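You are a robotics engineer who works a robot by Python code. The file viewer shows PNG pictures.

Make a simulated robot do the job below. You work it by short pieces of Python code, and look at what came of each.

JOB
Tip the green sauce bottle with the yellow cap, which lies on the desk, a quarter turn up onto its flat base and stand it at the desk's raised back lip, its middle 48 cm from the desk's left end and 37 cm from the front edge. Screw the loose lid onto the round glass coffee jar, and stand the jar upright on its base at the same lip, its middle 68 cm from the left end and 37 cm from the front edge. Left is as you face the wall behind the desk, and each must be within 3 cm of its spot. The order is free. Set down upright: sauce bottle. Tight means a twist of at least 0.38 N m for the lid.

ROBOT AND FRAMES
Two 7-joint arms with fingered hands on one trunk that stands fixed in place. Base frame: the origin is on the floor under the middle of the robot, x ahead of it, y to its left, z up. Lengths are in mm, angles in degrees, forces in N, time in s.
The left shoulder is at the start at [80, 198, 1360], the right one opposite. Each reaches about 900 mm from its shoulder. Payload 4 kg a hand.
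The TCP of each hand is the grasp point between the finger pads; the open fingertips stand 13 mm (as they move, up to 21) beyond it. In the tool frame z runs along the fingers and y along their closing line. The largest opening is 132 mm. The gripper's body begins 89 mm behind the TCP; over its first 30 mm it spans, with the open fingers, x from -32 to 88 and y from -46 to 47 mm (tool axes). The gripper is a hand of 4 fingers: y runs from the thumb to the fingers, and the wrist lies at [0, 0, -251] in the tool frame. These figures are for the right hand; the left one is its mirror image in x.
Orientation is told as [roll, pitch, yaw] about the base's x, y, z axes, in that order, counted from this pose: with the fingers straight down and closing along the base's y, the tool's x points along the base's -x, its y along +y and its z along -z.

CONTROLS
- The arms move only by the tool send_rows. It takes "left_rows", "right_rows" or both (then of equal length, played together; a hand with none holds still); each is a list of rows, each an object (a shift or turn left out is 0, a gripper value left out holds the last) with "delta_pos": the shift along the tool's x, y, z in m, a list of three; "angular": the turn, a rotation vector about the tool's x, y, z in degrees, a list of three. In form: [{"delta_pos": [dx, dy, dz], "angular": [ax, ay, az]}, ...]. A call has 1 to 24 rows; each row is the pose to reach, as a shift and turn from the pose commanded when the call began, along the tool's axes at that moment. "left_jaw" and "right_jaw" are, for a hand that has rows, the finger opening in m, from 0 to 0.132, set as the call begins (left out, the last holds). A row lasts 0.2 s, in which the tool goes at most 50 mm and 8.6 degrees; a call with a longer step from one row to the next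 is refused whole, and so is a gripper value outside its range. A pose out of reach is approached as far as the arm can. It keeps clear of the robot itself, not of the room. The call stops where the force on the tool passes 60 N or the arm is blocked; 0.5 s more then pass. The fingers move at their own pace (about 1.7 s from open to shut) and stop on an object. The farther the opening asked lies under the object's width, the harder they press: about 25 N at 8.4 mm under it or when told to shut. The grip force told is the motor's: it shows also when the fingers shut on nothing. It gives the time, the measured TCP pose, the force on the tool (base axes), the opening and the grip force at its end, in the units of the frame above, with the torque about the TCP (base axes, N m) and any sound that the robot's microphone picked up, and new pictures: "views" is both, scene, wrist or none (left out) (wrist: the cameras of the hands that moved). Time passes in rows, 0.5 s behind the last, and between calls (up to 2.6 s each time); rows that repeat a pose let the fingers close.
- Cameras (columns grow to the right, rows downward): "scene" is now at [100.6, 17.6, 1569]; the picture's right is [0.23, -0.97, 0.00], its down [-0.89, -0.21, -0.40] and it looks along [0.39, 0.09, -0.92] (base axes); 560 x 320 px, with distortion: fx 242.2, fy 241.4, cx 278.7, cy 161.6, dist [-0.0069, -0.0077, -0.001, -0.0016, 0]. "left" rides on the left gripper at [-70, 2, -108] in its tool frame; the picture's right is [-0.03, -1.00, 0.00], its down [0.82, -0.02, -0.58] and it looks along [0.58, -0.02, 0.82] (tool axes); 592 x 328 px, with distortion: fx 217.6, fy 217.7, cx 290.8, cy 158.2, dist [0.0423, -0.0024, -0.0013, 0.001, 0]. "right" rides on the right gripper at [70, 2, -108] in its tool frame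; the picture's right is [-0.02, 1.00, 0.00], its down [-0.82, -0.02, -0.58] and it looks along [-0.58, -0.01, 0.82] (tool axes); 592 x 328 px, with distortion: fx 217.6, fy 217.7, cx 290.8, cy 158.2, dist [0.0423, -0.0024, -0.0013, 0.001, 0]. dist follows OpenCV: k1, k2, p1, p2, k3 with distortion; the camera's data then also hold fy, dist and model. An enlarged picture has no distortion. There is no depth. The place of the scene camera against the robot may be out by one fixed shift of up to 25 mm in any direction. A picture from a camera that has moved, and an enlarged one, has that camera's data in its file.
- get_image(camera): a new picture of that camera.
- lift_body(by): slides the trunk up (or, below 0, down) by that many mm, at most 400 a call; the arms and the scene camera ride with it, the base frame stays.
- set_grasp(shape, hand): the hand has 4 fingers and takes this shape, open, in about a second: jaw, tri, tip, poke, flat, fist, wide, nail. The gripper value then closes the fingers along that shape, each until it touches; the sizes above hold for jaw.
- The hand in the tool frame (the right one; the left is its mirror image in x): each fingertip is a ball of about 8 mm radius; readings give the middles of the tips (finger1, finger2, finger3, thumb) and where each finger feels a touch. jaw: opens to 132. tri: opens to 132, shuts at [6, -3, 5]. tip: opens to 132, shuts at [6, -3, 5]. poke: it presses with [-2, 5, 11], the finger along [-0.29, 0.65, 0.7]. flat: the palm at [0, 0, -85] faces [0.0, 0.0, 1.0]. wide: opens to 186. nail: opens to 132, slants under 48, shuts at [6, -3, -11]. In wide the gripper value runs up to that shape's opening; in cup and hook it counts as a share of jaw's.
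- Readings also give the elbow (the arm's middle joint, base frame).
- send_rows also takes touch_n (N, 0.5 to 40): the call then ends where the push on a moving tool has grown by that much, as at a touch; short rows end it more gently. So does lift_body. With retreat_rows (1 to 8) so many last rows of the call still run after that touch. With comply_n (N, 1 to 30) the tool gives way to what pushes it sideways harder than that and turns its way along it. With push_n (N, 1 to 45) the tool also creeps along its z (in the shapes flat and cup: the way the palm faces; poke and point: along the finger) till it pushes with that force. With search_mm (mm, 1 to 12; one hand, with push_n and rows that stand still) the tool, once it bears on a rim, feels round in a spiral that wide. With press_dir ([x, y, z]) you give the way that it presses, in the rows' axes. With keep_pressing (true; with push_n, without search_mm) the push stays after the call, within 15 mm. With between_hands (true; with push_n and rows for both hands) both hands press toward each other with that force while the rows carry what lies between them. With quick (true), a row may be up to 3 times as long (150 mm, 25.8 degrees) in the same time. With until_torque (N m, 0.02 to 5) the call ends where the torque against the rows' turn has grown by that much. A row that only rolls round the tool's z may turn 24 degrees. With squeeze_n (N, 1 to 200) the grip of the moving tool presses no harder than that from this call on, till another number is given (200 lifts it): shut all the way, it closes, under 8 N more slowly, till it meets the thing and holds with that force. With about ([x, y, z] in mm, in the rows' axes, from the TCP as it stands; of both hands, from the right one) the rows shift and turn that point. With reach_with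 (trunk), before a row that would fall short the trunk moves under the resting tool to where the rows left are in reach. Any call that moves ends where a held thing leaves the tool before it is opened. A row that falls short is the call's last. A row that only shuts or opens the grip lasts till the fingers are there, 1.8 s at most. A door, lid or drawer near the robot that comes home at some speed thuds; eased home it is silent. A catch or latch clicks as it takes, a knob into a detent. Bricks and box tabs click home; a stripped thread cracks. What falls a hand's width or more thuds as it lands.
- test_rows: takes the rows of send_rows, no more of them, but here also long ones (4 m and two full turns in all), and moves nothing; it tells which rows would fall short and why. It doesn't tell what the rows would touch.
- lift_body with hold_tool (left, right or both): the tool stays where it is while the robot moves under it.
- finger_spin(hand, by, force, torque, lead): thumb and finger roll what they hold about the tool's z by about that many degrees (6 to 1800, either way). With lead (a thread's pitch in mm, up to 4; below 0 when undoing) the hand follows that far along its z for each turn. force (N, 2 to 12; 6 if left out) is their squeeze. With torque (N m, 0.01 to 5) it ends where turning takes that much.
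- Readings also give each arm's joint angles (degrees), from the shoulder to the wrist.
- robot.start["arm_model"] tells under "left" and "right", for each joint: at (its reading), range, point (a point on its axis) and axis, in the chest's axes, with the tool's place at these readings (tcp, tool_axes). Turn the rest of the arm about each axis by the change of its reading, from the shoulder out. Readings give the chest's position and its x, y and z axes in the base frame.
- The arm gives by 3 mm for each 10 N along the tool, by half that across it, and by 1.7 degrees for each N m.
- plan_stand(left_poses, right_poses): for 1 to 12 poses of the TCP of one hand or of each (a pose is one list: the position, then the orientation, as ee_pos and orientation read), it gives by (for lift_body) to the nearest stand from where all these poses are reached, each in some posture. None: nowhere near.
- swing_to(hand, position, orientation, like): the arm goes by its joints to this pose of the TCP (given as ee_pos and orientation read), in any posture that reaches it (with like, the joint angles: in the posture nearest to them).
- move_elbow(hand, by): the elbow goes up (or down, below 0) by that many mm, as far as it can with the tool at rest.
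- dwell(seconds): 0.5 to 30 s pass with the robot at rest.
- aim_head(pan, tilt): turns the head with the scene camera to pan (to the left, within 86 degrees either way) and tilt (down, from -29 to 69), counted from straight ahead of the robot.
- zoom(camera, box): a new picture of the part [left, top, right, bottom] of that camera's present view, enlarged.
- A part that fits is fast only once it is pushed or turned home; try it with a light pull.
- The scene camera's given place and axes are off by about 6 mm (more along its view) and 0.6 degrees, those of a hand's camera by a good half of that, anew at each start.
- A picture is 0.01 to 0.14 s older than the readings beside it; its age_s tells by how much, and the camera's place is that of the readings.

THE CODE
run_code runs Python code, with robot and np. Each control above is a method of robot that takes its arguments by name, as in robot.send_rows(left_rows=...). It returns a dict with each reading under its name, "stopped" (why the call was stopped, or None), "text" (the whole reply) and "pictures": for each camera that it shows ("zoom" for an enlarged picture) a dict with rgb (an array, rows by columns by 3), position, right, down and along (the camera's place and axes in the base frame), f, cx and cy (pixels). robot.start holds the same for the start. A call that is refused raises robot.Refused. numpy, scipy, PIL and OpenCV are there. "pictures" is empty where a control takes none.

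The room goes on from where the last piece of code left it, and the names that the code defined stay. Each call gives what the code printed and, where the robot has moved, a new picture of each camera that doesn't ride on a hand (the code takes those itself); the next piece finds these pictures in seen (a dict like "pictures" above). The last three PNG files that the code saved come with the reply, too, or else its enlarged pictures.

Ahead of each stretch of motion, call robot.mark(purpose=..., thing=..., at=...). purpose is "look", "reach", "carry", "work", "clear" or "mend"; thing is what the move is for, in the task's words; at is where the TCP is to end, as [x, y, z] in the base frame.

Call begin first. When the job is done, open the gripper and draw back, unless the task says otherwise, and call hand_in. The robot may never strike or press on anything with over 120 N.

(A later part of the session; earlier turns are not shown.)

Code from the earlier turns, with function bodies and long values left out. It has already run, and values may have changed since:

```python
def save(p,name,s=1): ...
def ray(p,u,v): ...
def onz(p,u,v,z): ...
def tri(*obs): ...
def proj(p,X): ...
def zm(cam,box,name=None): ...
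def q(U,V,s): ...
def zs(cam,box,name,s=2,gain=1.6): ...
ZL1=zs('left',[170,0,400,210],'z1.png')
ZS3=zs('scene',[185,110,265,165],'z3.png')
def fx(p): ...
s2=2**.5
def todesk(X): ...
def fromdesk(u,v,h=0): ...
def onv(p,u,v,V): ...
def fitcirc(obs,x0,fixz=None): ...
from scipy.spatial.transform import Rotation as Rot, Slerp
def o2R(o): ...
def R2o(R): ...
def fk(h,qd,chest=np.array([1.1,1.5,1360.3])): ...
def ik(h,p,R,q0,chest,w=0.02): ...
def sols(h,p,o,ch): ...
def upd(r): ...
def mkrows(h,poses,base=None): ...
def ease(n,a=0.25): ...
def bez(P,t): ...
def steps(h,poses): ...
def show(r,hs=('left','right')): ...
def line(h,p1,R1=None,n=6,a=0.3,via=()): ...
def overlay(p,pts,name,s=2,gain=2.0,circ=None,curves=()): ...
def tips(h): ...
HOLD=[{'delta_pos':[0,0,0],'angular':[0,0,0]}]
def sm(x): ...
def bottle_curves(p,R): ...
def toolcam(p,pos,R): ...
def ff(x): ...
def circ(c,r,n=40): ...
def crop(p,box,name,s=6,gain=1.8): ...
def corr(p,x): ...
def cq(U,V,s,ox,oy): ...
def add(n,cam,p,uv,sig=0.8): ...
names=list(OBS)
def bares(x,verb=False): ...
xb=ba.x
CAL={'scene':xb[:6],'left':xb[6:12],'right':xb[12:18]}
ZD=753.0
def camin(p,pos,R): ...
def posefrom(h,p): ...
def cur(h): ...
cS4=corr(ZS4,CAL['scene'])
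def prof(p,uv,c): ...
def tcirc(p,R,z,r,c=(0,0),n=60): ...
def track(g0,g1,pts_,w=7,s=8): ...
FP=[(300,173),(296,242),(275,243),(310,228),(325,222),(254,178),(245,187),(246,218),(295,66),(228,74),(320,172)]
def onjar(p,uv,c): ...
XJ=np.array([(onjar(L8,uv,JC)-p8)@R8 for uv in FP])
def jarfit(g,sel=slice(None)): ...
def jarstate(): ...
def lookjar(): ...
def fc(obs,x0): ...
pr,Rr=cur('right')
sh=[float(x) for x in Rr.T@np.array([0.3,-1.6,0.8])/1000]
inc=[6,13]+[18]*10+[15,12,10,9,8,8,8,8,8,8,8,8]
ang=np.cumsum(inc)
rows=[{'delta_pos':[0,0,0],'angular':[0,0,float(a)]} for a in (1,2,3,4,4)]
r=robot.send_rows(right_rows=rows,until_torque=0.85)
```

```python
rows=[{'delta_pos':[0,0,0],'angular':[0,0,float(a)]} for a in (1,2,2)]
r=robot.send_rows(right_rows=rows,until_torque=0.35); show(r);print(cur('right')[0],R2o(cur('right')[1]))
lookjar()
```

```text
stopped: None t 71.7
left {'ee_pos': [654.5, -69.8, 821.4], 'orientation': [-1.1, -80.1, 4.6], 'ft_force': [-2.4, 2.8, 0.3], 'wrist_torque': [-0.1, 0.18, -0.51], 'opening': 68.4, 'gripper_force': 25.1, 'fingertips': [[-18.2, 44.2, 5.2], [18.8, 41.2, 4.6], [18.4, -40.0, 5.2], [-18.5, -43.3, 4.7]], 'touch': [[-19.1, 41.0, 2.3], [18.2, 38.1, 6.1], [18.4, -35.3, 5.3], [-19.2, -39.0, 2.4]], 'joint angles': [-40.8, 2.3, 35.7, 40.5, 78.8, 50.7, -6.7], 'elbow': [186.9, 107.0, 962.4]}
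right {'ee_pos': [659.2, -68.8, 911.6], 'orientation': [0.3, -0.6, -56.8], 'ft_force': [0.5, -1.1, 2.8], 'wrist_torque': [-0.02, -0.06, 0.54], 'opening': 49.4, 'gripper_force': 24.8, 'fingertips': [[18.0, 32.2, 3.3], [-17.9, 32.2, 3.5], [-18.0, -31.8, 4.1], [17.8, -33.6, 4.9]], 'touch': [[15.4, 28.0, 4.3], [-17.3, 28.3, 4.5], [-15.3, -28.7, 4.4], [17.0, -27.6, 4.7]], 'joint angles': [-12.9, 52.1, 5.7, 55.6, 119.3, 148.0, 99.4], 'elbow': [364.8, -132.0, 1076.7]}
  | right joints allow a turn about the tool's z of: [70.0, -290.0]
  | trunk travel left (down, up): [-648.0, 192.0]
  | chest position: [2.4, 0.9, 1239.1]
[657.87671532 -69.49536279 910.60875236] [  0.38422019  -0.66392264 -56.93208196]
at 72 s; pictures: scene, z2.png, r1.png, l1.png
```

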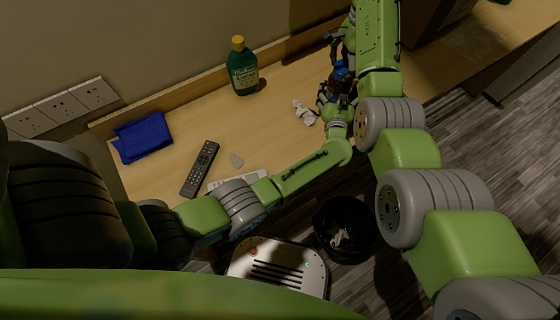

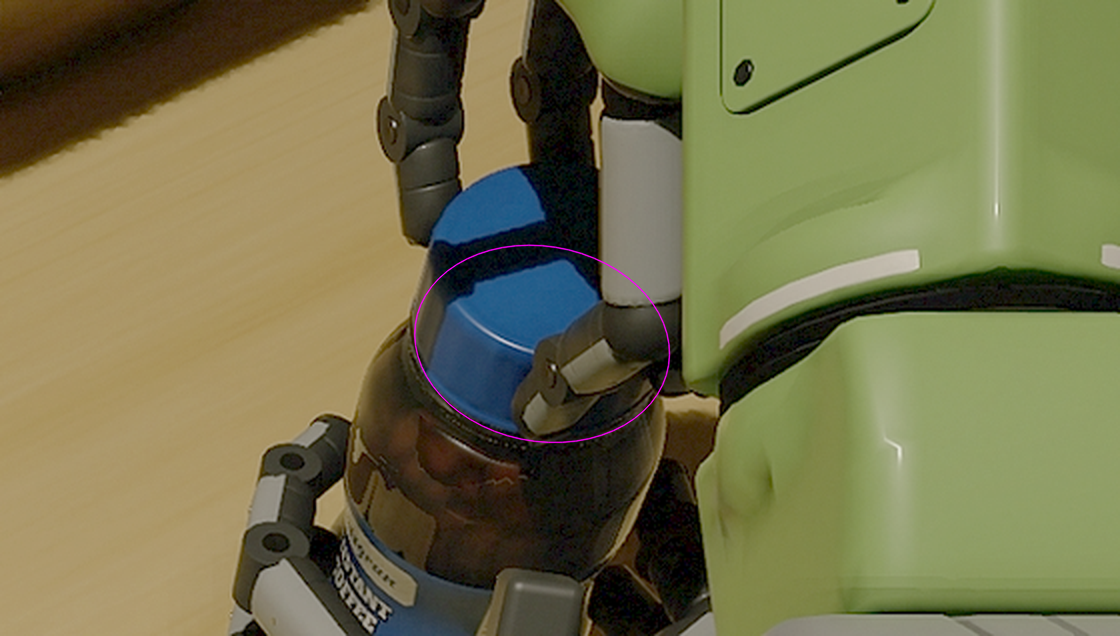

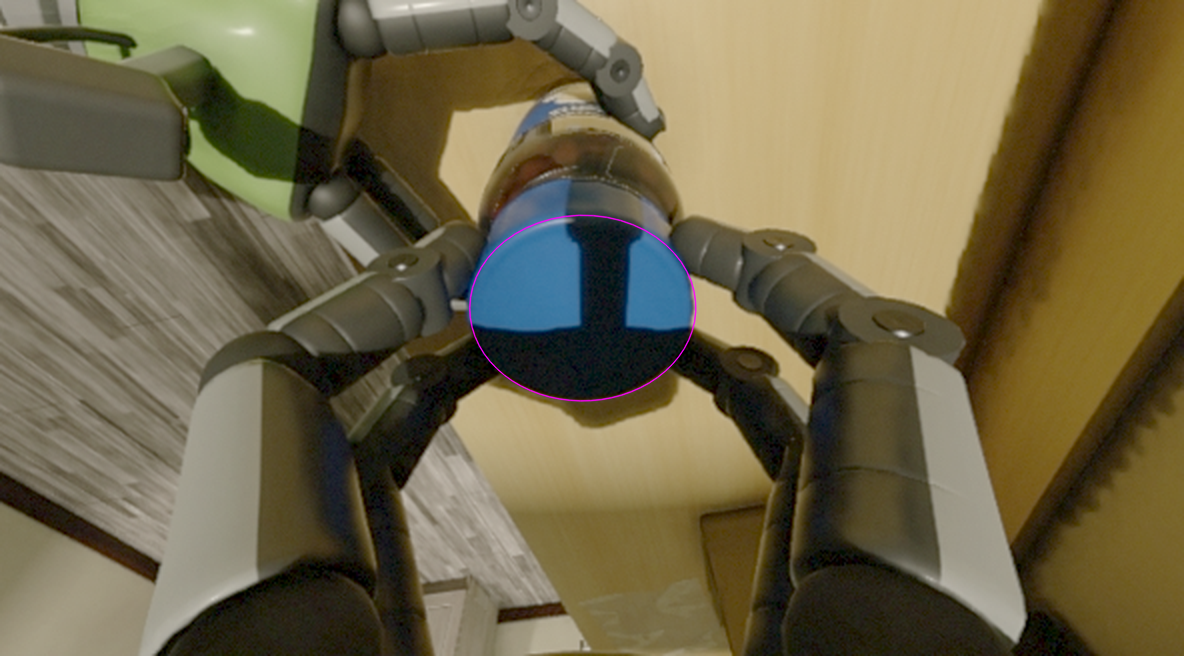

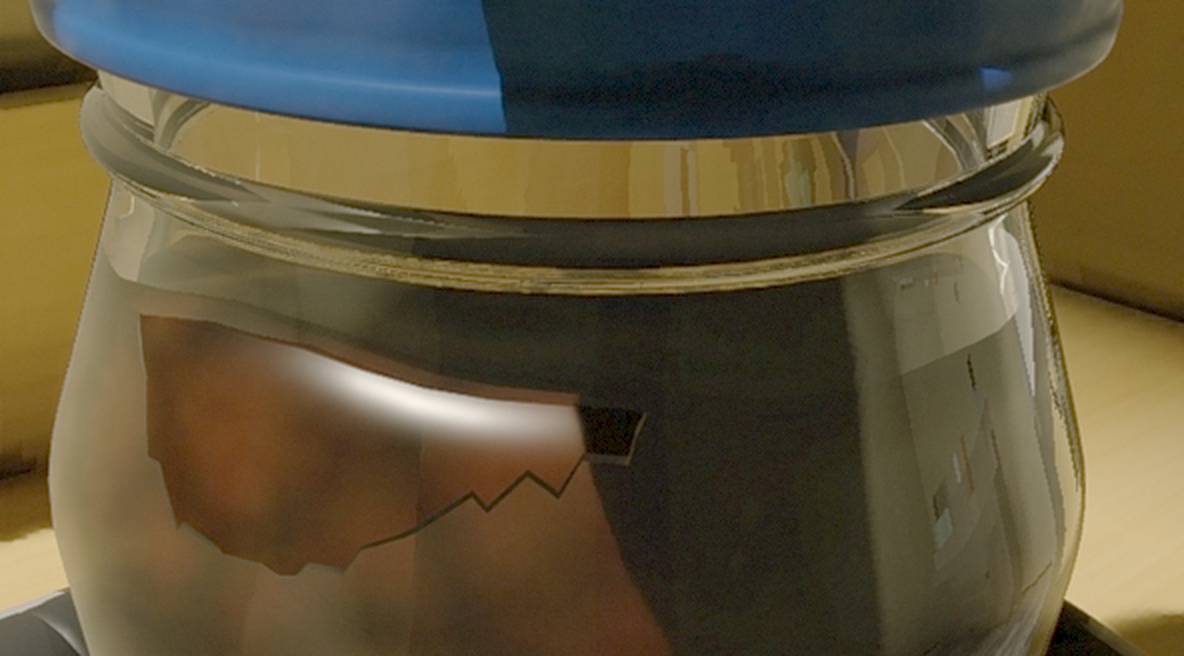

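```python
pr,Rr=cur('right');pe=np.array([575,-175,1005.])
poses=[(pr,Rr)]*2+line('right',pe,n=10,via=[pr+[0,0,70],pr+[0,0,95]])
rows=mkrows('right',poses);t_=robot.test_rows(right_rows=rows)['text'];print(t_,steps('right',poses))
print([ (p-pr).round().tolist() for p,R in poses])
if t_.startswith('every row'):
    robot.mark(purpose='clear',thing='lid of the coffee jar',at=[575,-175,1005])
    r=robot.send_rows(right_rows=rows,right_jaw=0.074); show(r)
    ax,base=jarstate()
    L10=corr(robot.get_image(camera='left')['pictures']['left'],CAL['left']);overlay(L10,[],'l1.png')
    Z=corr(robot.zoom(camera='scene',box=[300,45,380,125])['pictures']['zoom'],CAL['scene']);overlay(Z,[],'z2.png',s=2)
```

```text
every row is in reach
right fingertips at the last pose, as now bent (base frame): [[593.0, -140.0, 1002.0], [612.0, -170.0, 1002.0], [558.0, -204.0, 1002.0], [538.0, -174.0, 1001.0]] (np.float64(32.7), np.float64(0.0))
[[0.0, 0.0, 0.0], [0.0, 0.0, 0.0], [-0.0, -0.0, 8.0], [-0.0, -0.0, 24.0], [-1.0, -2.0, 44.0], [-4.0, -5.0, 61.0], [-10.0, -13.0, 74.0], [-21.0, -26.0, 83.0], [-36.0, -46.0, 90.0], [-56.0, -71.0, 93.0], [-73.0, -93.0, 94.0], [-83.0, -106.0, 94.0]]
stopped: None t 75.7
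left {'ee_pos': [655.2, -69.6, 821.6], 'orientation': [0.2, -80.1, 4.2], 'ft_force': [0.1, 0.7, 1.1], 'wrist_torque': [0.07, 0.15, 0.01], 'opening': 68.4, 'gripper_force': 25.0, 'fingertips': [[-18.2, 44.2, 5.2], [18.8, 41.2, 4.6], [18.4, -40.0, 5.2], [-18.5, -43.3, 4.7]], 'touch': [[-19.2, 39.8, 3.0], [19.1, 37.8, 6.0], [19.7, -35.7, 6.0], [-19.0, -39.7, 3.2]], 'joint angles': [-41.1, 6.3, 27.7, 44.4, 78.3, 52.1, -6.9], 'elbow': [190.7, 104.6, 961.9]}
right {'ee_pos': [576.1, -173.2, 1005.6], 'orientation': [0.3, -0.5, -57.9], 'ft_force': [0.4, -0.8, -0.2], 'wrist_torque': [-0.02, 0.01, 0.01], 'opening': 74.1, 'gripper_force': 0.1, 'fingertips': [[18.1, 45.9, 4.8], [-17.4, 45.2, 5.1], [-18.2, -45.7, 4.7], [19.5, -44.5, 4.6]], 'joint angles': [-3.1, 15.0, 83.9, 18.9, 108.5, 160.6, 79.7], 'elbow': [283.9, -184.2, 1148.2]}
  | right joints allow a turn about the tool's z of: [90.0, -260.0]
  | trunk travel left (down, up): [-648.0, 192.0]
  | chest position: [3.6, -0.9, 1249.0]
n 11 [-3.22 -0.75 -0.91] 4.21
axis [-0.0288 -0.0026  0.9996] base [661.5 -70.6 753.2] mouth [656.8 -71.  916.5]
at 76 s; pictures: scene, l1.png, z2.png
```

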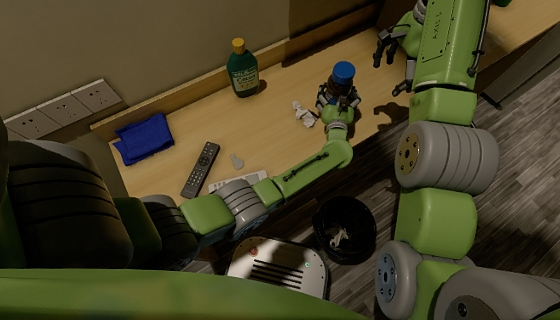

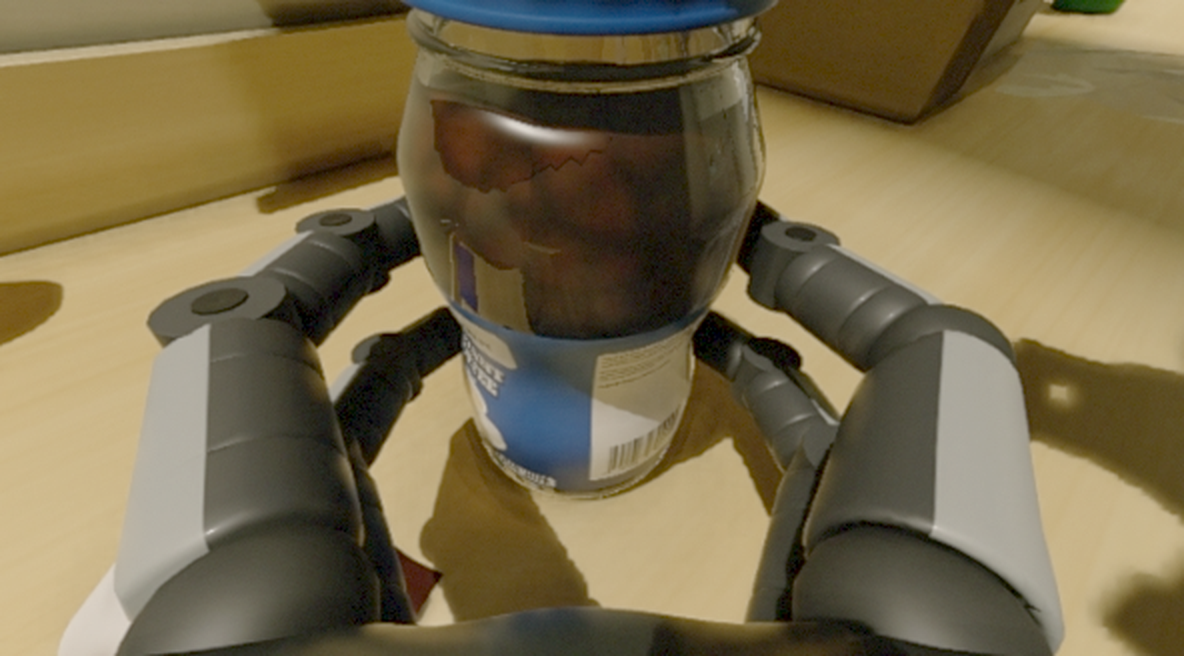

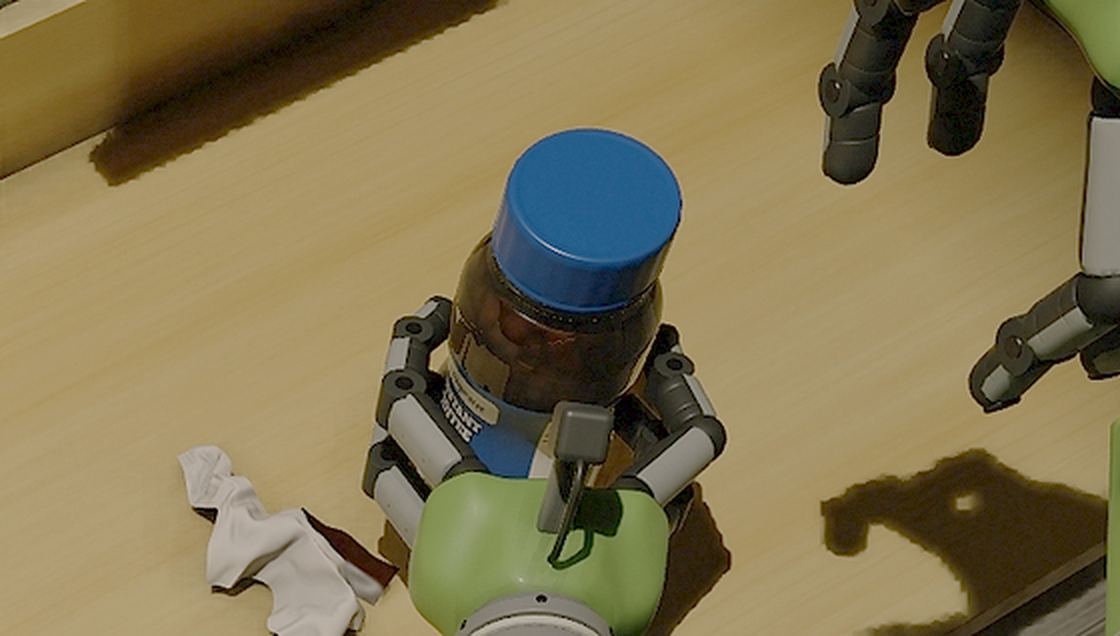

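```python
cL1=corr(ZL1,CAL['left'])
E=np.array([onz(cL1,*q(*a,2),ZD) for a in((360,141),(606,377),(853,609))]);print('left end u',((E[:,0]-E[:,1])/s2).round(1),'v',((E[:,0]+E[:,1])/s2).round(1))
U0=float(((E[:,0]-E[:,1])/s2).mean());V0=248.9
print('lip foot',todesk(onz(corr(ZS3,CAL['scene']),*q(548,1,2),ZD)).round(1),todesk(onz(cS4,*q(250,131,2),ZD)).round(1))
TB=fromdesk(480,370);TJ=fromdesk(680,370);print(TB.round(1),TJ.round(1))
ZS14=corr(robot.zoom(camera='scene',box=[205,28,285,108])['pictures']['zoom'],CAL['scene'])
def ell(c,a,b,yaw): 
    f=np.array([np.cos(np.radians(yaw)),np.sin(np.radians(yaw)),0]);w=np.array([-f[1],f[0],0]);return np.array([c+a*np.cos(t)*w+b*np.sin(t)*f for t in np.linspace(0,6.284,50)])
overlay(ZS14,[],'z2.png',curves=[ell(TB,38,22,35),circ(TB+[0,0,212],18)])
p0,R0_=cur('left')
Rn=Rot.from_euler('z',5,degrees=True).as_matrix()@Rot.from_rotvec(np.cross(ax,[0,0,1])).as_matrix()@R0_
jb2=(base-p0)@R0_;pJ=TJ-Rn@jb2;print(pJ.round(1),R2o(Rn).round(1))
poses=line('left',pJ+[0,0,10],Rn,n=14,via=[p0+[0,0,28],pJ+[-25,-25,28]])
for p,R in poses:
    b=p+R@jb2;print(todesk(b).round(),end=' ')
rows=mkrows('left',poses);print(steps('left',poses),robot.test_rows(left_rows=rows)['text'])
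```

```text
left end u [-201.  -201.5 -199.7] v [681.6 510.8 249. ]
lip foot [394.3 432.6   0. ] [676.7 433.7   0. ]
[635.1 240.1 753. ] [776.5  98.7 753. ]
[772.4  97.9 821.3] [  0.3 -78.5   9. ]
[718. 169.   2.] [718. 171.   6.] [716. 178.  10.] [713. 191.  15.] [709. 210.  19.] [704. 232.  21.] [699. 256.  22.] [694. 282.  22.] [689. 307.  21.] [685. 330.  19.] [682. 349.  16.] [681. 361.  14.] [680. 367.  11.] [680. 370.  10.] (np.float64(26.0), np.float64(0.5)) every row is in reach
left fingertips at the last pose, as now bent (base frame): [[773.0, 146.0, 847.0], [767.0, 143.0, 812.0], [780.0, 62.0, 812.0], [788.0, 60.0, 848.0]]
at 76 s; pictures: scene, z2.png
```

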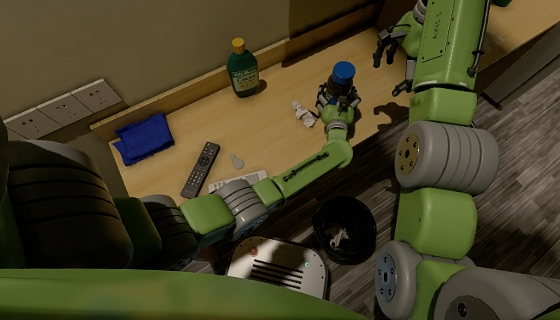

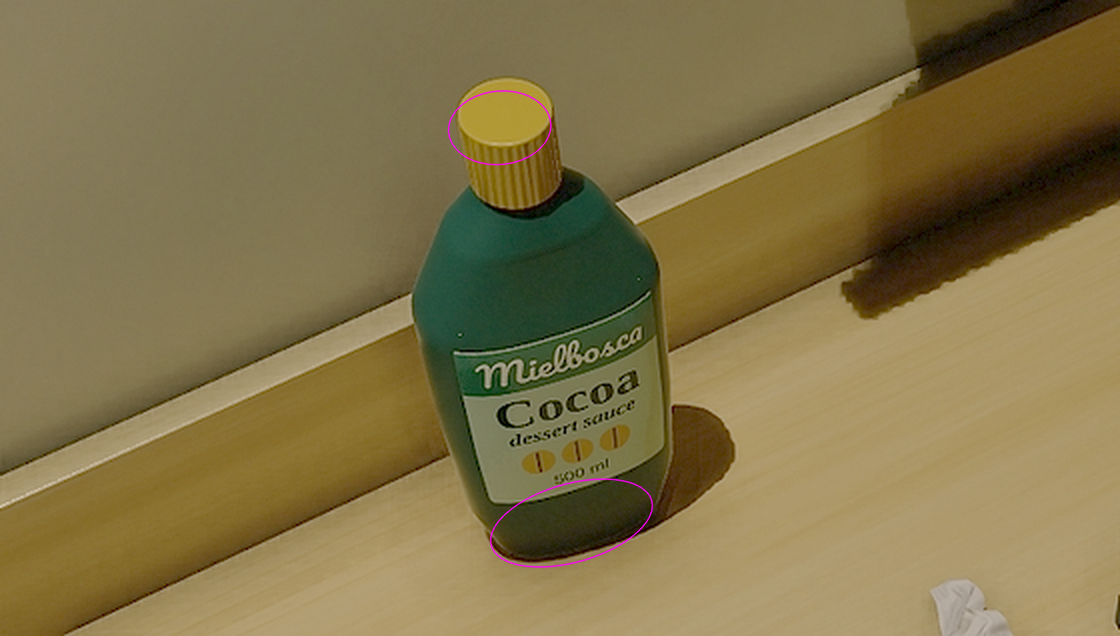

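```python
robot.mark(purpose='carry',thing='coffee jar',at=[float(x) for x in pJ.round()])
r=robot.send_rows(left_rows=rows); show(r,('left',))
FPall=list(FP);FP=[FPall[i] for i in (0,1,2,3,4,5,6,7,10)];XJ=XJ[[0,1,2,3,4,5,6,7,10]]
ax,base=jarstate();print(todesk(base).round(1))
L11=corr(robot.get_image(camera='left')['pictures']['left'],CAL['left']);overlay(L11,[],'l1.png')
Z=corr(robot.zoom(camera='scene',box=[250,15,340,105])['pictures']['zoom'],CAL['scene']);overlay(Z,[],'z2.png',s=2,curves=[circ(base+166*ax,31.5),circ(TJ,39)])
```

```text
stopped: None t 78.9
left {'ee_pos': [772.1, 100.4, 829.8], 'orientation': [-0.8, -78.5, 10.4], 'ft_force': [1.2, 0.1, -5.3], 'wrist_torque': [-0.02, 0.03, 0.0], 'opening': 68.3, 'gripper_force': 24.7, 'fingertips': [[-18.2, 44.2, 5.2], [18.8, 41.2, 4.6], [18.4, -40.0, 5.2], [-18.5, -43.3, 4.7]], 'touch': [[-19.4, 40.6, 3.2], [18.9, 37.9, 5.8], [18.5, -35.7, 6.8], [-19.0, -39.0, 2.9]], 'joint angles': [-17.0, 14.3, 24.8, 39.5, 84.5, 30.1, -4.3], 'elbow': [245.6, 147.4, 977.9]}
  | left joints allow a turn about the tool's z of: [190.0, -180.0]
  | trunk travel left (down, up): [-658.0, 182.0]
  | chest position: [4.7, 1.1, 1248.0]
n 7 [-5.01 -0.23 -0.84] 0.8
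axis [-0.0297 -0.0011  0.9996] base [779.  102.1 761.6] mouth [774.2 101.9 924.9]
[679.4 374.1   8.6]
at 79 s; pictures: scene, l1.png, z2.png
```

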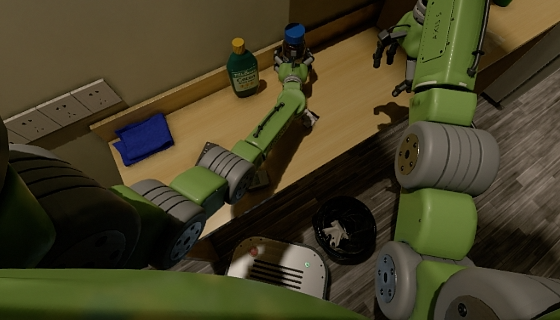

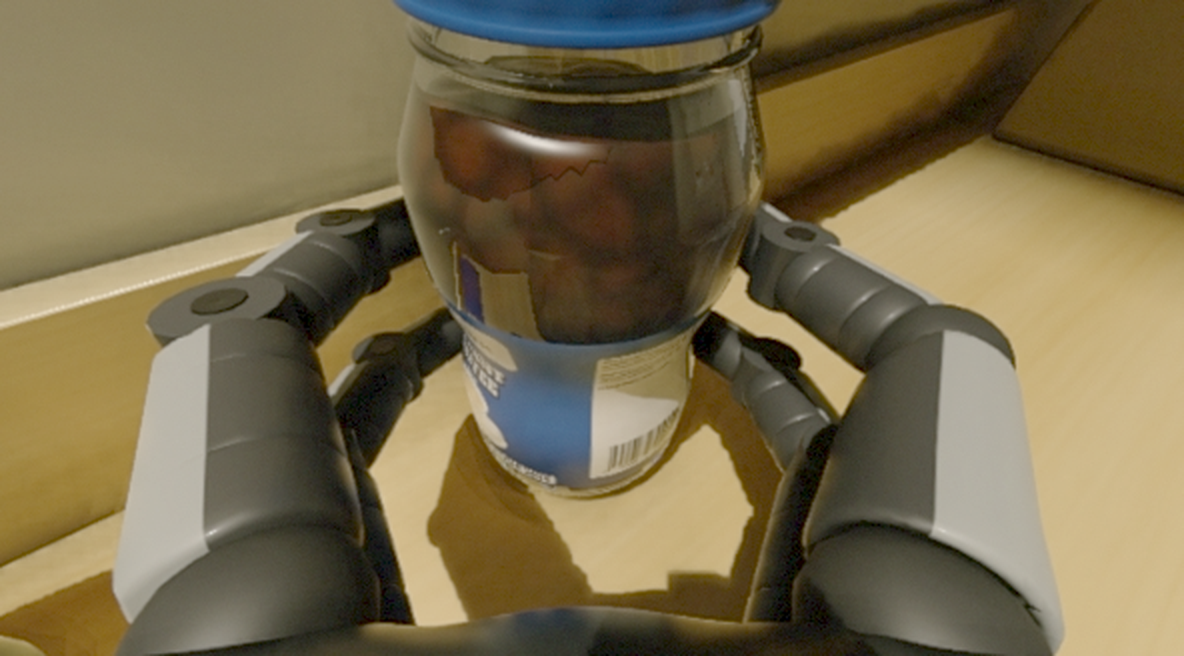

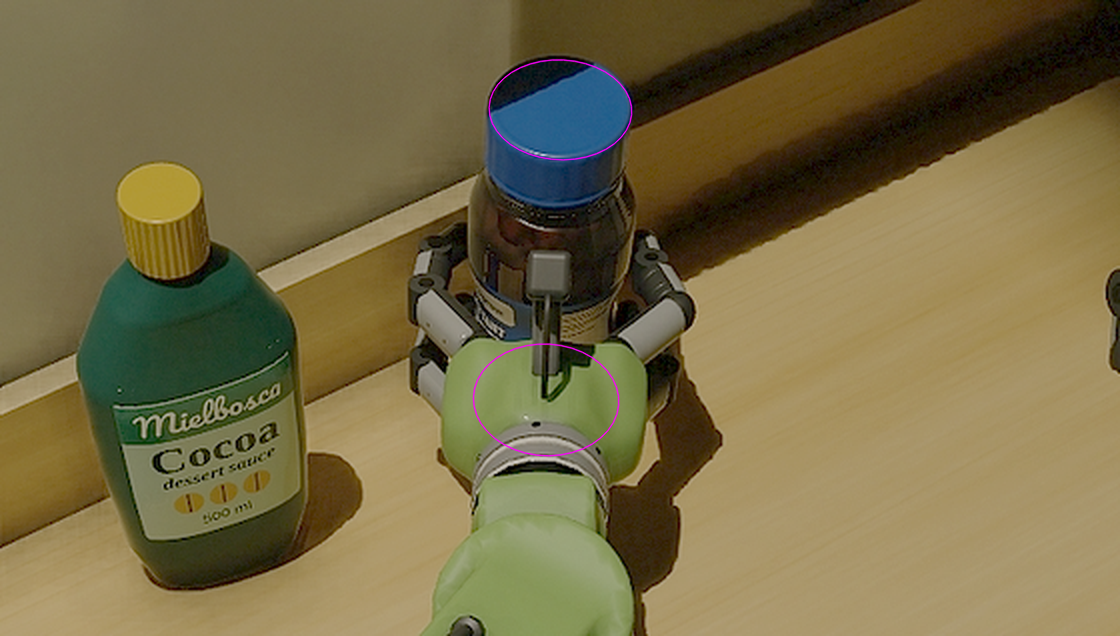

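```python
p0,R0_=cur('left');jb2=(base-p0)@R0_
Rn=Rot.from_rotvec(np.cross(ax,[0,0,1])*1.1).as_matrix()@R0_;pJ=TJ-Rn@jb2
sl=Slerp([0,1],Rot.from_matrix([R0_,Rn]))
poses=[(p0+(pJ+[0,0,3]-p0)*t,sl(t).as_matrix()) for t in (.33,.67,1)]+[(pJ+[0,0,3-1.2*k],Rn) for k in range(1,9)]
r=robot.send_rows(left_rows=mkrows('left',poses),touch_n=7); show(r,('left',))
ax,base=jarstate();print(todesk(base).round(1))
```

```text
stopped: stopped in row 11 (left hand): the force on the tool changed by as much as was asked; the commanded pose now lies on the row's line, as far along as the tool got t 81.6
left {'ee_pos': [772.7, 98.5, 819.8], 'orientation': [1.0, -76.8, 8.6], 'ft_force': [-0.2, 0.2, -2.3], 'wrist_torque': [-0.04, 0.02, -0.01], 'opening': 68.2, 'gripper_force': 25.3, 'fingertips': [[-18.2, 44.2, 5.2], [18.8, 41.2, 4.6], [18.4, -40.0, 5.2], [-18.5, -43.3, 4.7]], 'touch': [[-19.1, 41.0, 2.7], [18.8, 37.0, 6.2], [18.9, -35.8, 6.3], [-19.2, -39.2, 2.5]], 'joint angles': [-17.4, 15.3, 24.9, 37.2, 86.2, 30.4, -5.8], 'elbow': [254.2, 144.8, 979.9]}
  | left joints allow a turn about the tool's z of: [190.0, -180.0]
  | trunk travel left (down, up): [-658.0, 182.0]
  | chest position: [4.0, -1.2, 1247.4]
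  | stopped in row 11 (left hand): the force on the tool changed by as much as was asked; the commanded pose now lies on the row's line, as far along as the tool got
n 7 [-5.07  0.17 -0.5 ] 0.97
axis [-5.0e-04 -3.4e-03  1.0e+00] base [777.6  97.8 751. ] mouth [777.5  97.2 914.4]
[681.4 370.1  -2. ]
at 82 s; pictures: scene
```

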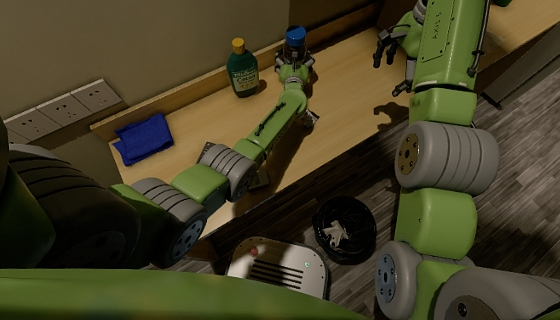

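```python
pc,Rc=cur('left');f=np.array([Rc[0,2],Rc[1,2],0]);f/=np.linalg.norm(f)
pe=np.array([600,45,890.])
poses=[(pc+[0,0,-0.7],Rc)]*3+line('left',pe,n=10,via=[pc-70*f,pc-110*f+[0,0,10]])
FT=np.array([[x,y,z] for x in(-18,18) for y,z in((59,5),(-59,5),(76,-25),(-76,-25),(80,-50),(-80,-50))]);EB=ell(np.array([641,240,0.]),49,28,35)[:,:2]
for p,R in poses[2:]:
    F=FT@R.T+p;print(p.round(),'jar %.0f'%(np.linalg.norm(F[:,:2]-base[:2],axis=1).min()-48),'bottle %.0f'%(np.linalg.norm(F[:,None,:2]-EB[None],axis=2).min()-10),'v %.0f'%(todesk(F)[:,1].max()+9))
rows=mkrows('left',poses);t_=robot.test_rows(left_rows=rows)['text'];print(t_,steps('left',poses))
if t_.startswith('every row'):
    robot.mark(purpose='clear',thing='coffee jar',at=[600,45,890])
    r=robot.send_rows(left_rows=rows,left_jaw=0.102); show(r)
    L12=corr(robot.get_image(camera='left')['pictures']['left'],CAL['left']);overlay(L12,[],'l1.png',curves=[circ(TJ,39),ell(TB,38,22,35)])
    Z=corr(robot.zoom(camera='scene',box=[210,15,330,110])['pictures']['zoom'],CAL['scene']);overlay(Z,[],'z2.png',s=2,curves=[circ(TJ+[0,0,166],31.5),circ(TJ,39),ell(TB,38,22,35)])
    S_=robot.get_image(camera='scene')['pictures']['scene'];overlay(corr(S_,CAL['scene']),[P for n,P in zip(names,xb[26:].reshape(-1,3)) if n in('btn','pwr','5','scrA','wA','pC','pD')],'s1.png',s=3,gain=1.4)
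```

```text
[773.  97. 820.] jar 11 bottle 41 v 417
[765.  95. 820.] jar 11 bottle 36 v 410
[749.  93. 821.] jar 14 bottle 30 v 397
[727.  89. 823.] jar 24 bottle 28 v 378
[706.  84. 827.] jar 38 bottle 32 v 360
[685.  79. 833.] jar 54 bottle 37 v 342
[665.  73. 842.] jar 71 bottle 47 v 323
[644.  65. 855.] jar 89 bottle 62 v 303
[623.  56. 870.] jar 109 bottle 77 v 282
[608.  49. 883.] jar 123 bottle 89 v 266
[600.  45. 890.] jar 131 bottle 96 v 258
every row is in reach
left fingertips at the last pose, as now bent (base frame): [[600.0, 91.0, 906.0], [593.0, 88.0, 871.0], [606.0, 7.0, 871.0], [615.0, 5.0, 907.0]] (np.float64(27.5), np.float64(0.0))
stopped: None t 86.3
left {'ee_pos': [600.0, 45.1, 889.1], 'orientation': [1.0, -76.9, 8.4], 'ft_force': [0.1, -0.1, 0.2], 'wrist_torque': [-0.03, -0.04, 0.02], 'opening': 101.4, 'gripper_force': 0.2, 'fingertips': [[-18.0, 58.7, 5.2], [18.3, 59.2, 4.2], [17.6, -58.1, 5.5], [-18.9, -59.2, 5.1]], 'joint angles': [-34.9, -28.9, 57.2, 64.1, 95.9, 54.5, -30.6], 'elbow': [105.3, 177.6, 971.2]}
right {'ee_pos': [575.8, -173.0, 1005.6], 'orientation': [0.3, -0.5, -57.8], 'ft_force': [-0.1, 0.5, 0.3], 'wrist_torque': [0.01, -0.01, -0.02], 'opening': 74.1, 'gripper_force': 0.1, 'fingertips': [[18.1, 45.9, 4.8], [-17.4, 45.2, 5.1], [-18.2, -45.7, 4.7], [19.5, -44.5, 4.6]], 'joint angles': [-3.1, 15.1, 83.8, 18.9, 108.5, 160.6, 79.7], 'elbow': [278.7, -185.6, 1148.8]}
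  | left joints allow a turn about the tool's z of: [160.0, -210.0]
  | trunk travel left (down, up): [-658.0, 182.0]
  | chest position: [2.6, -0.8, 1248.1]
at 86 s; pictures: scene, l1.png, z2.png, s1.png
```

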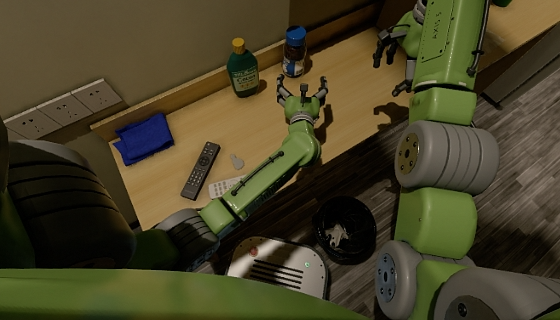

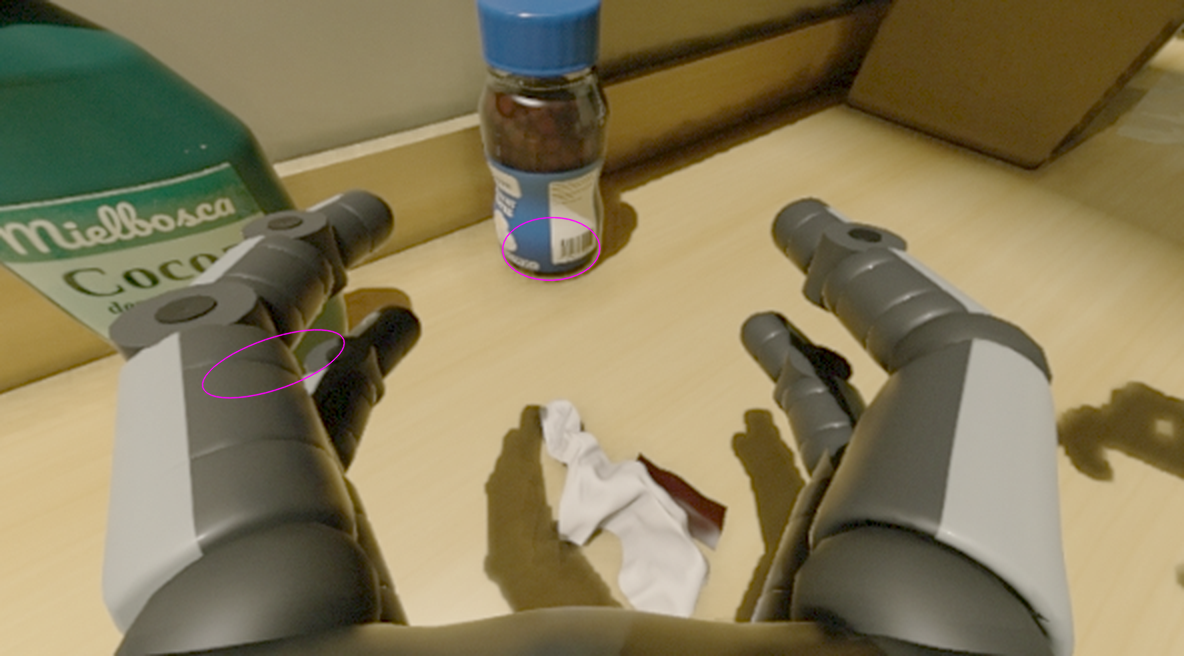

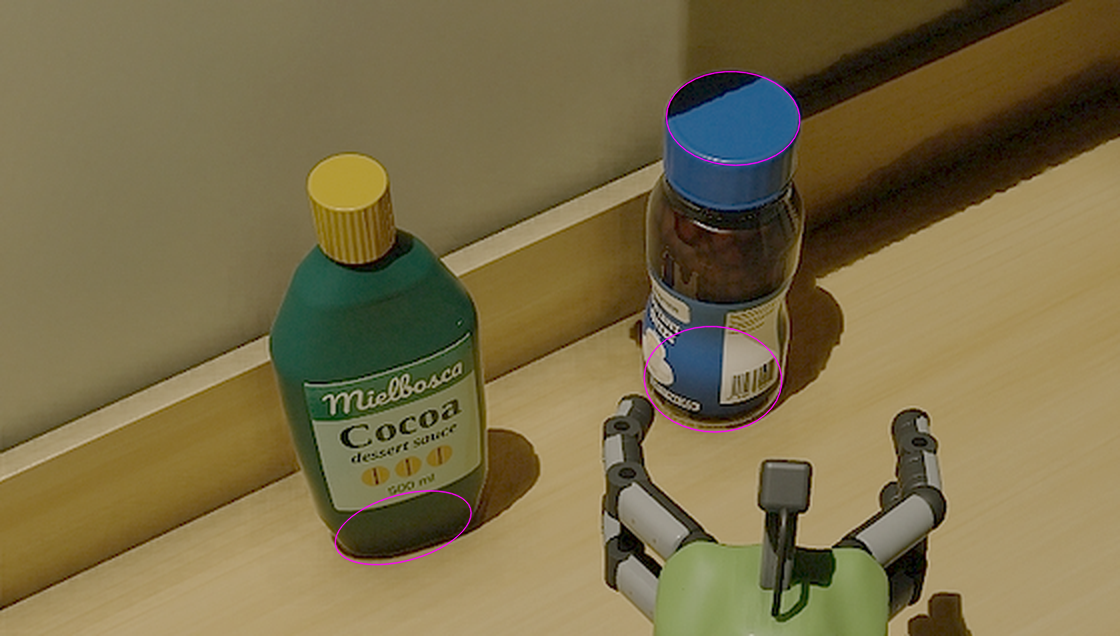

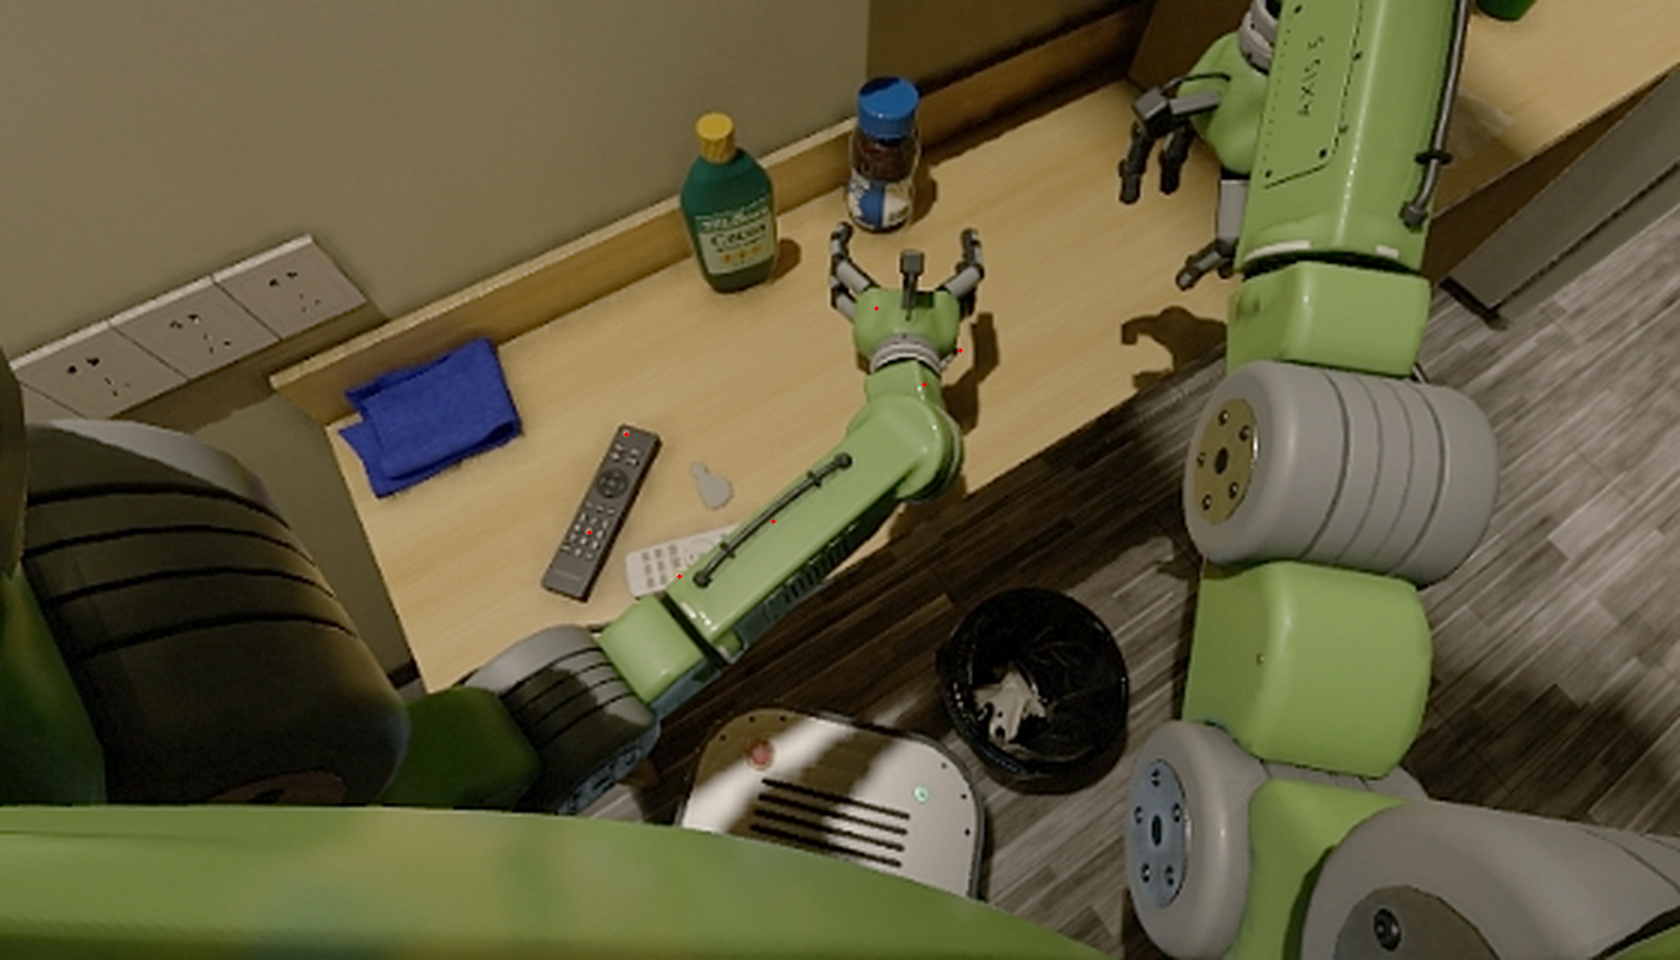

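Request:
hand_in()

```text
Handed in.
```

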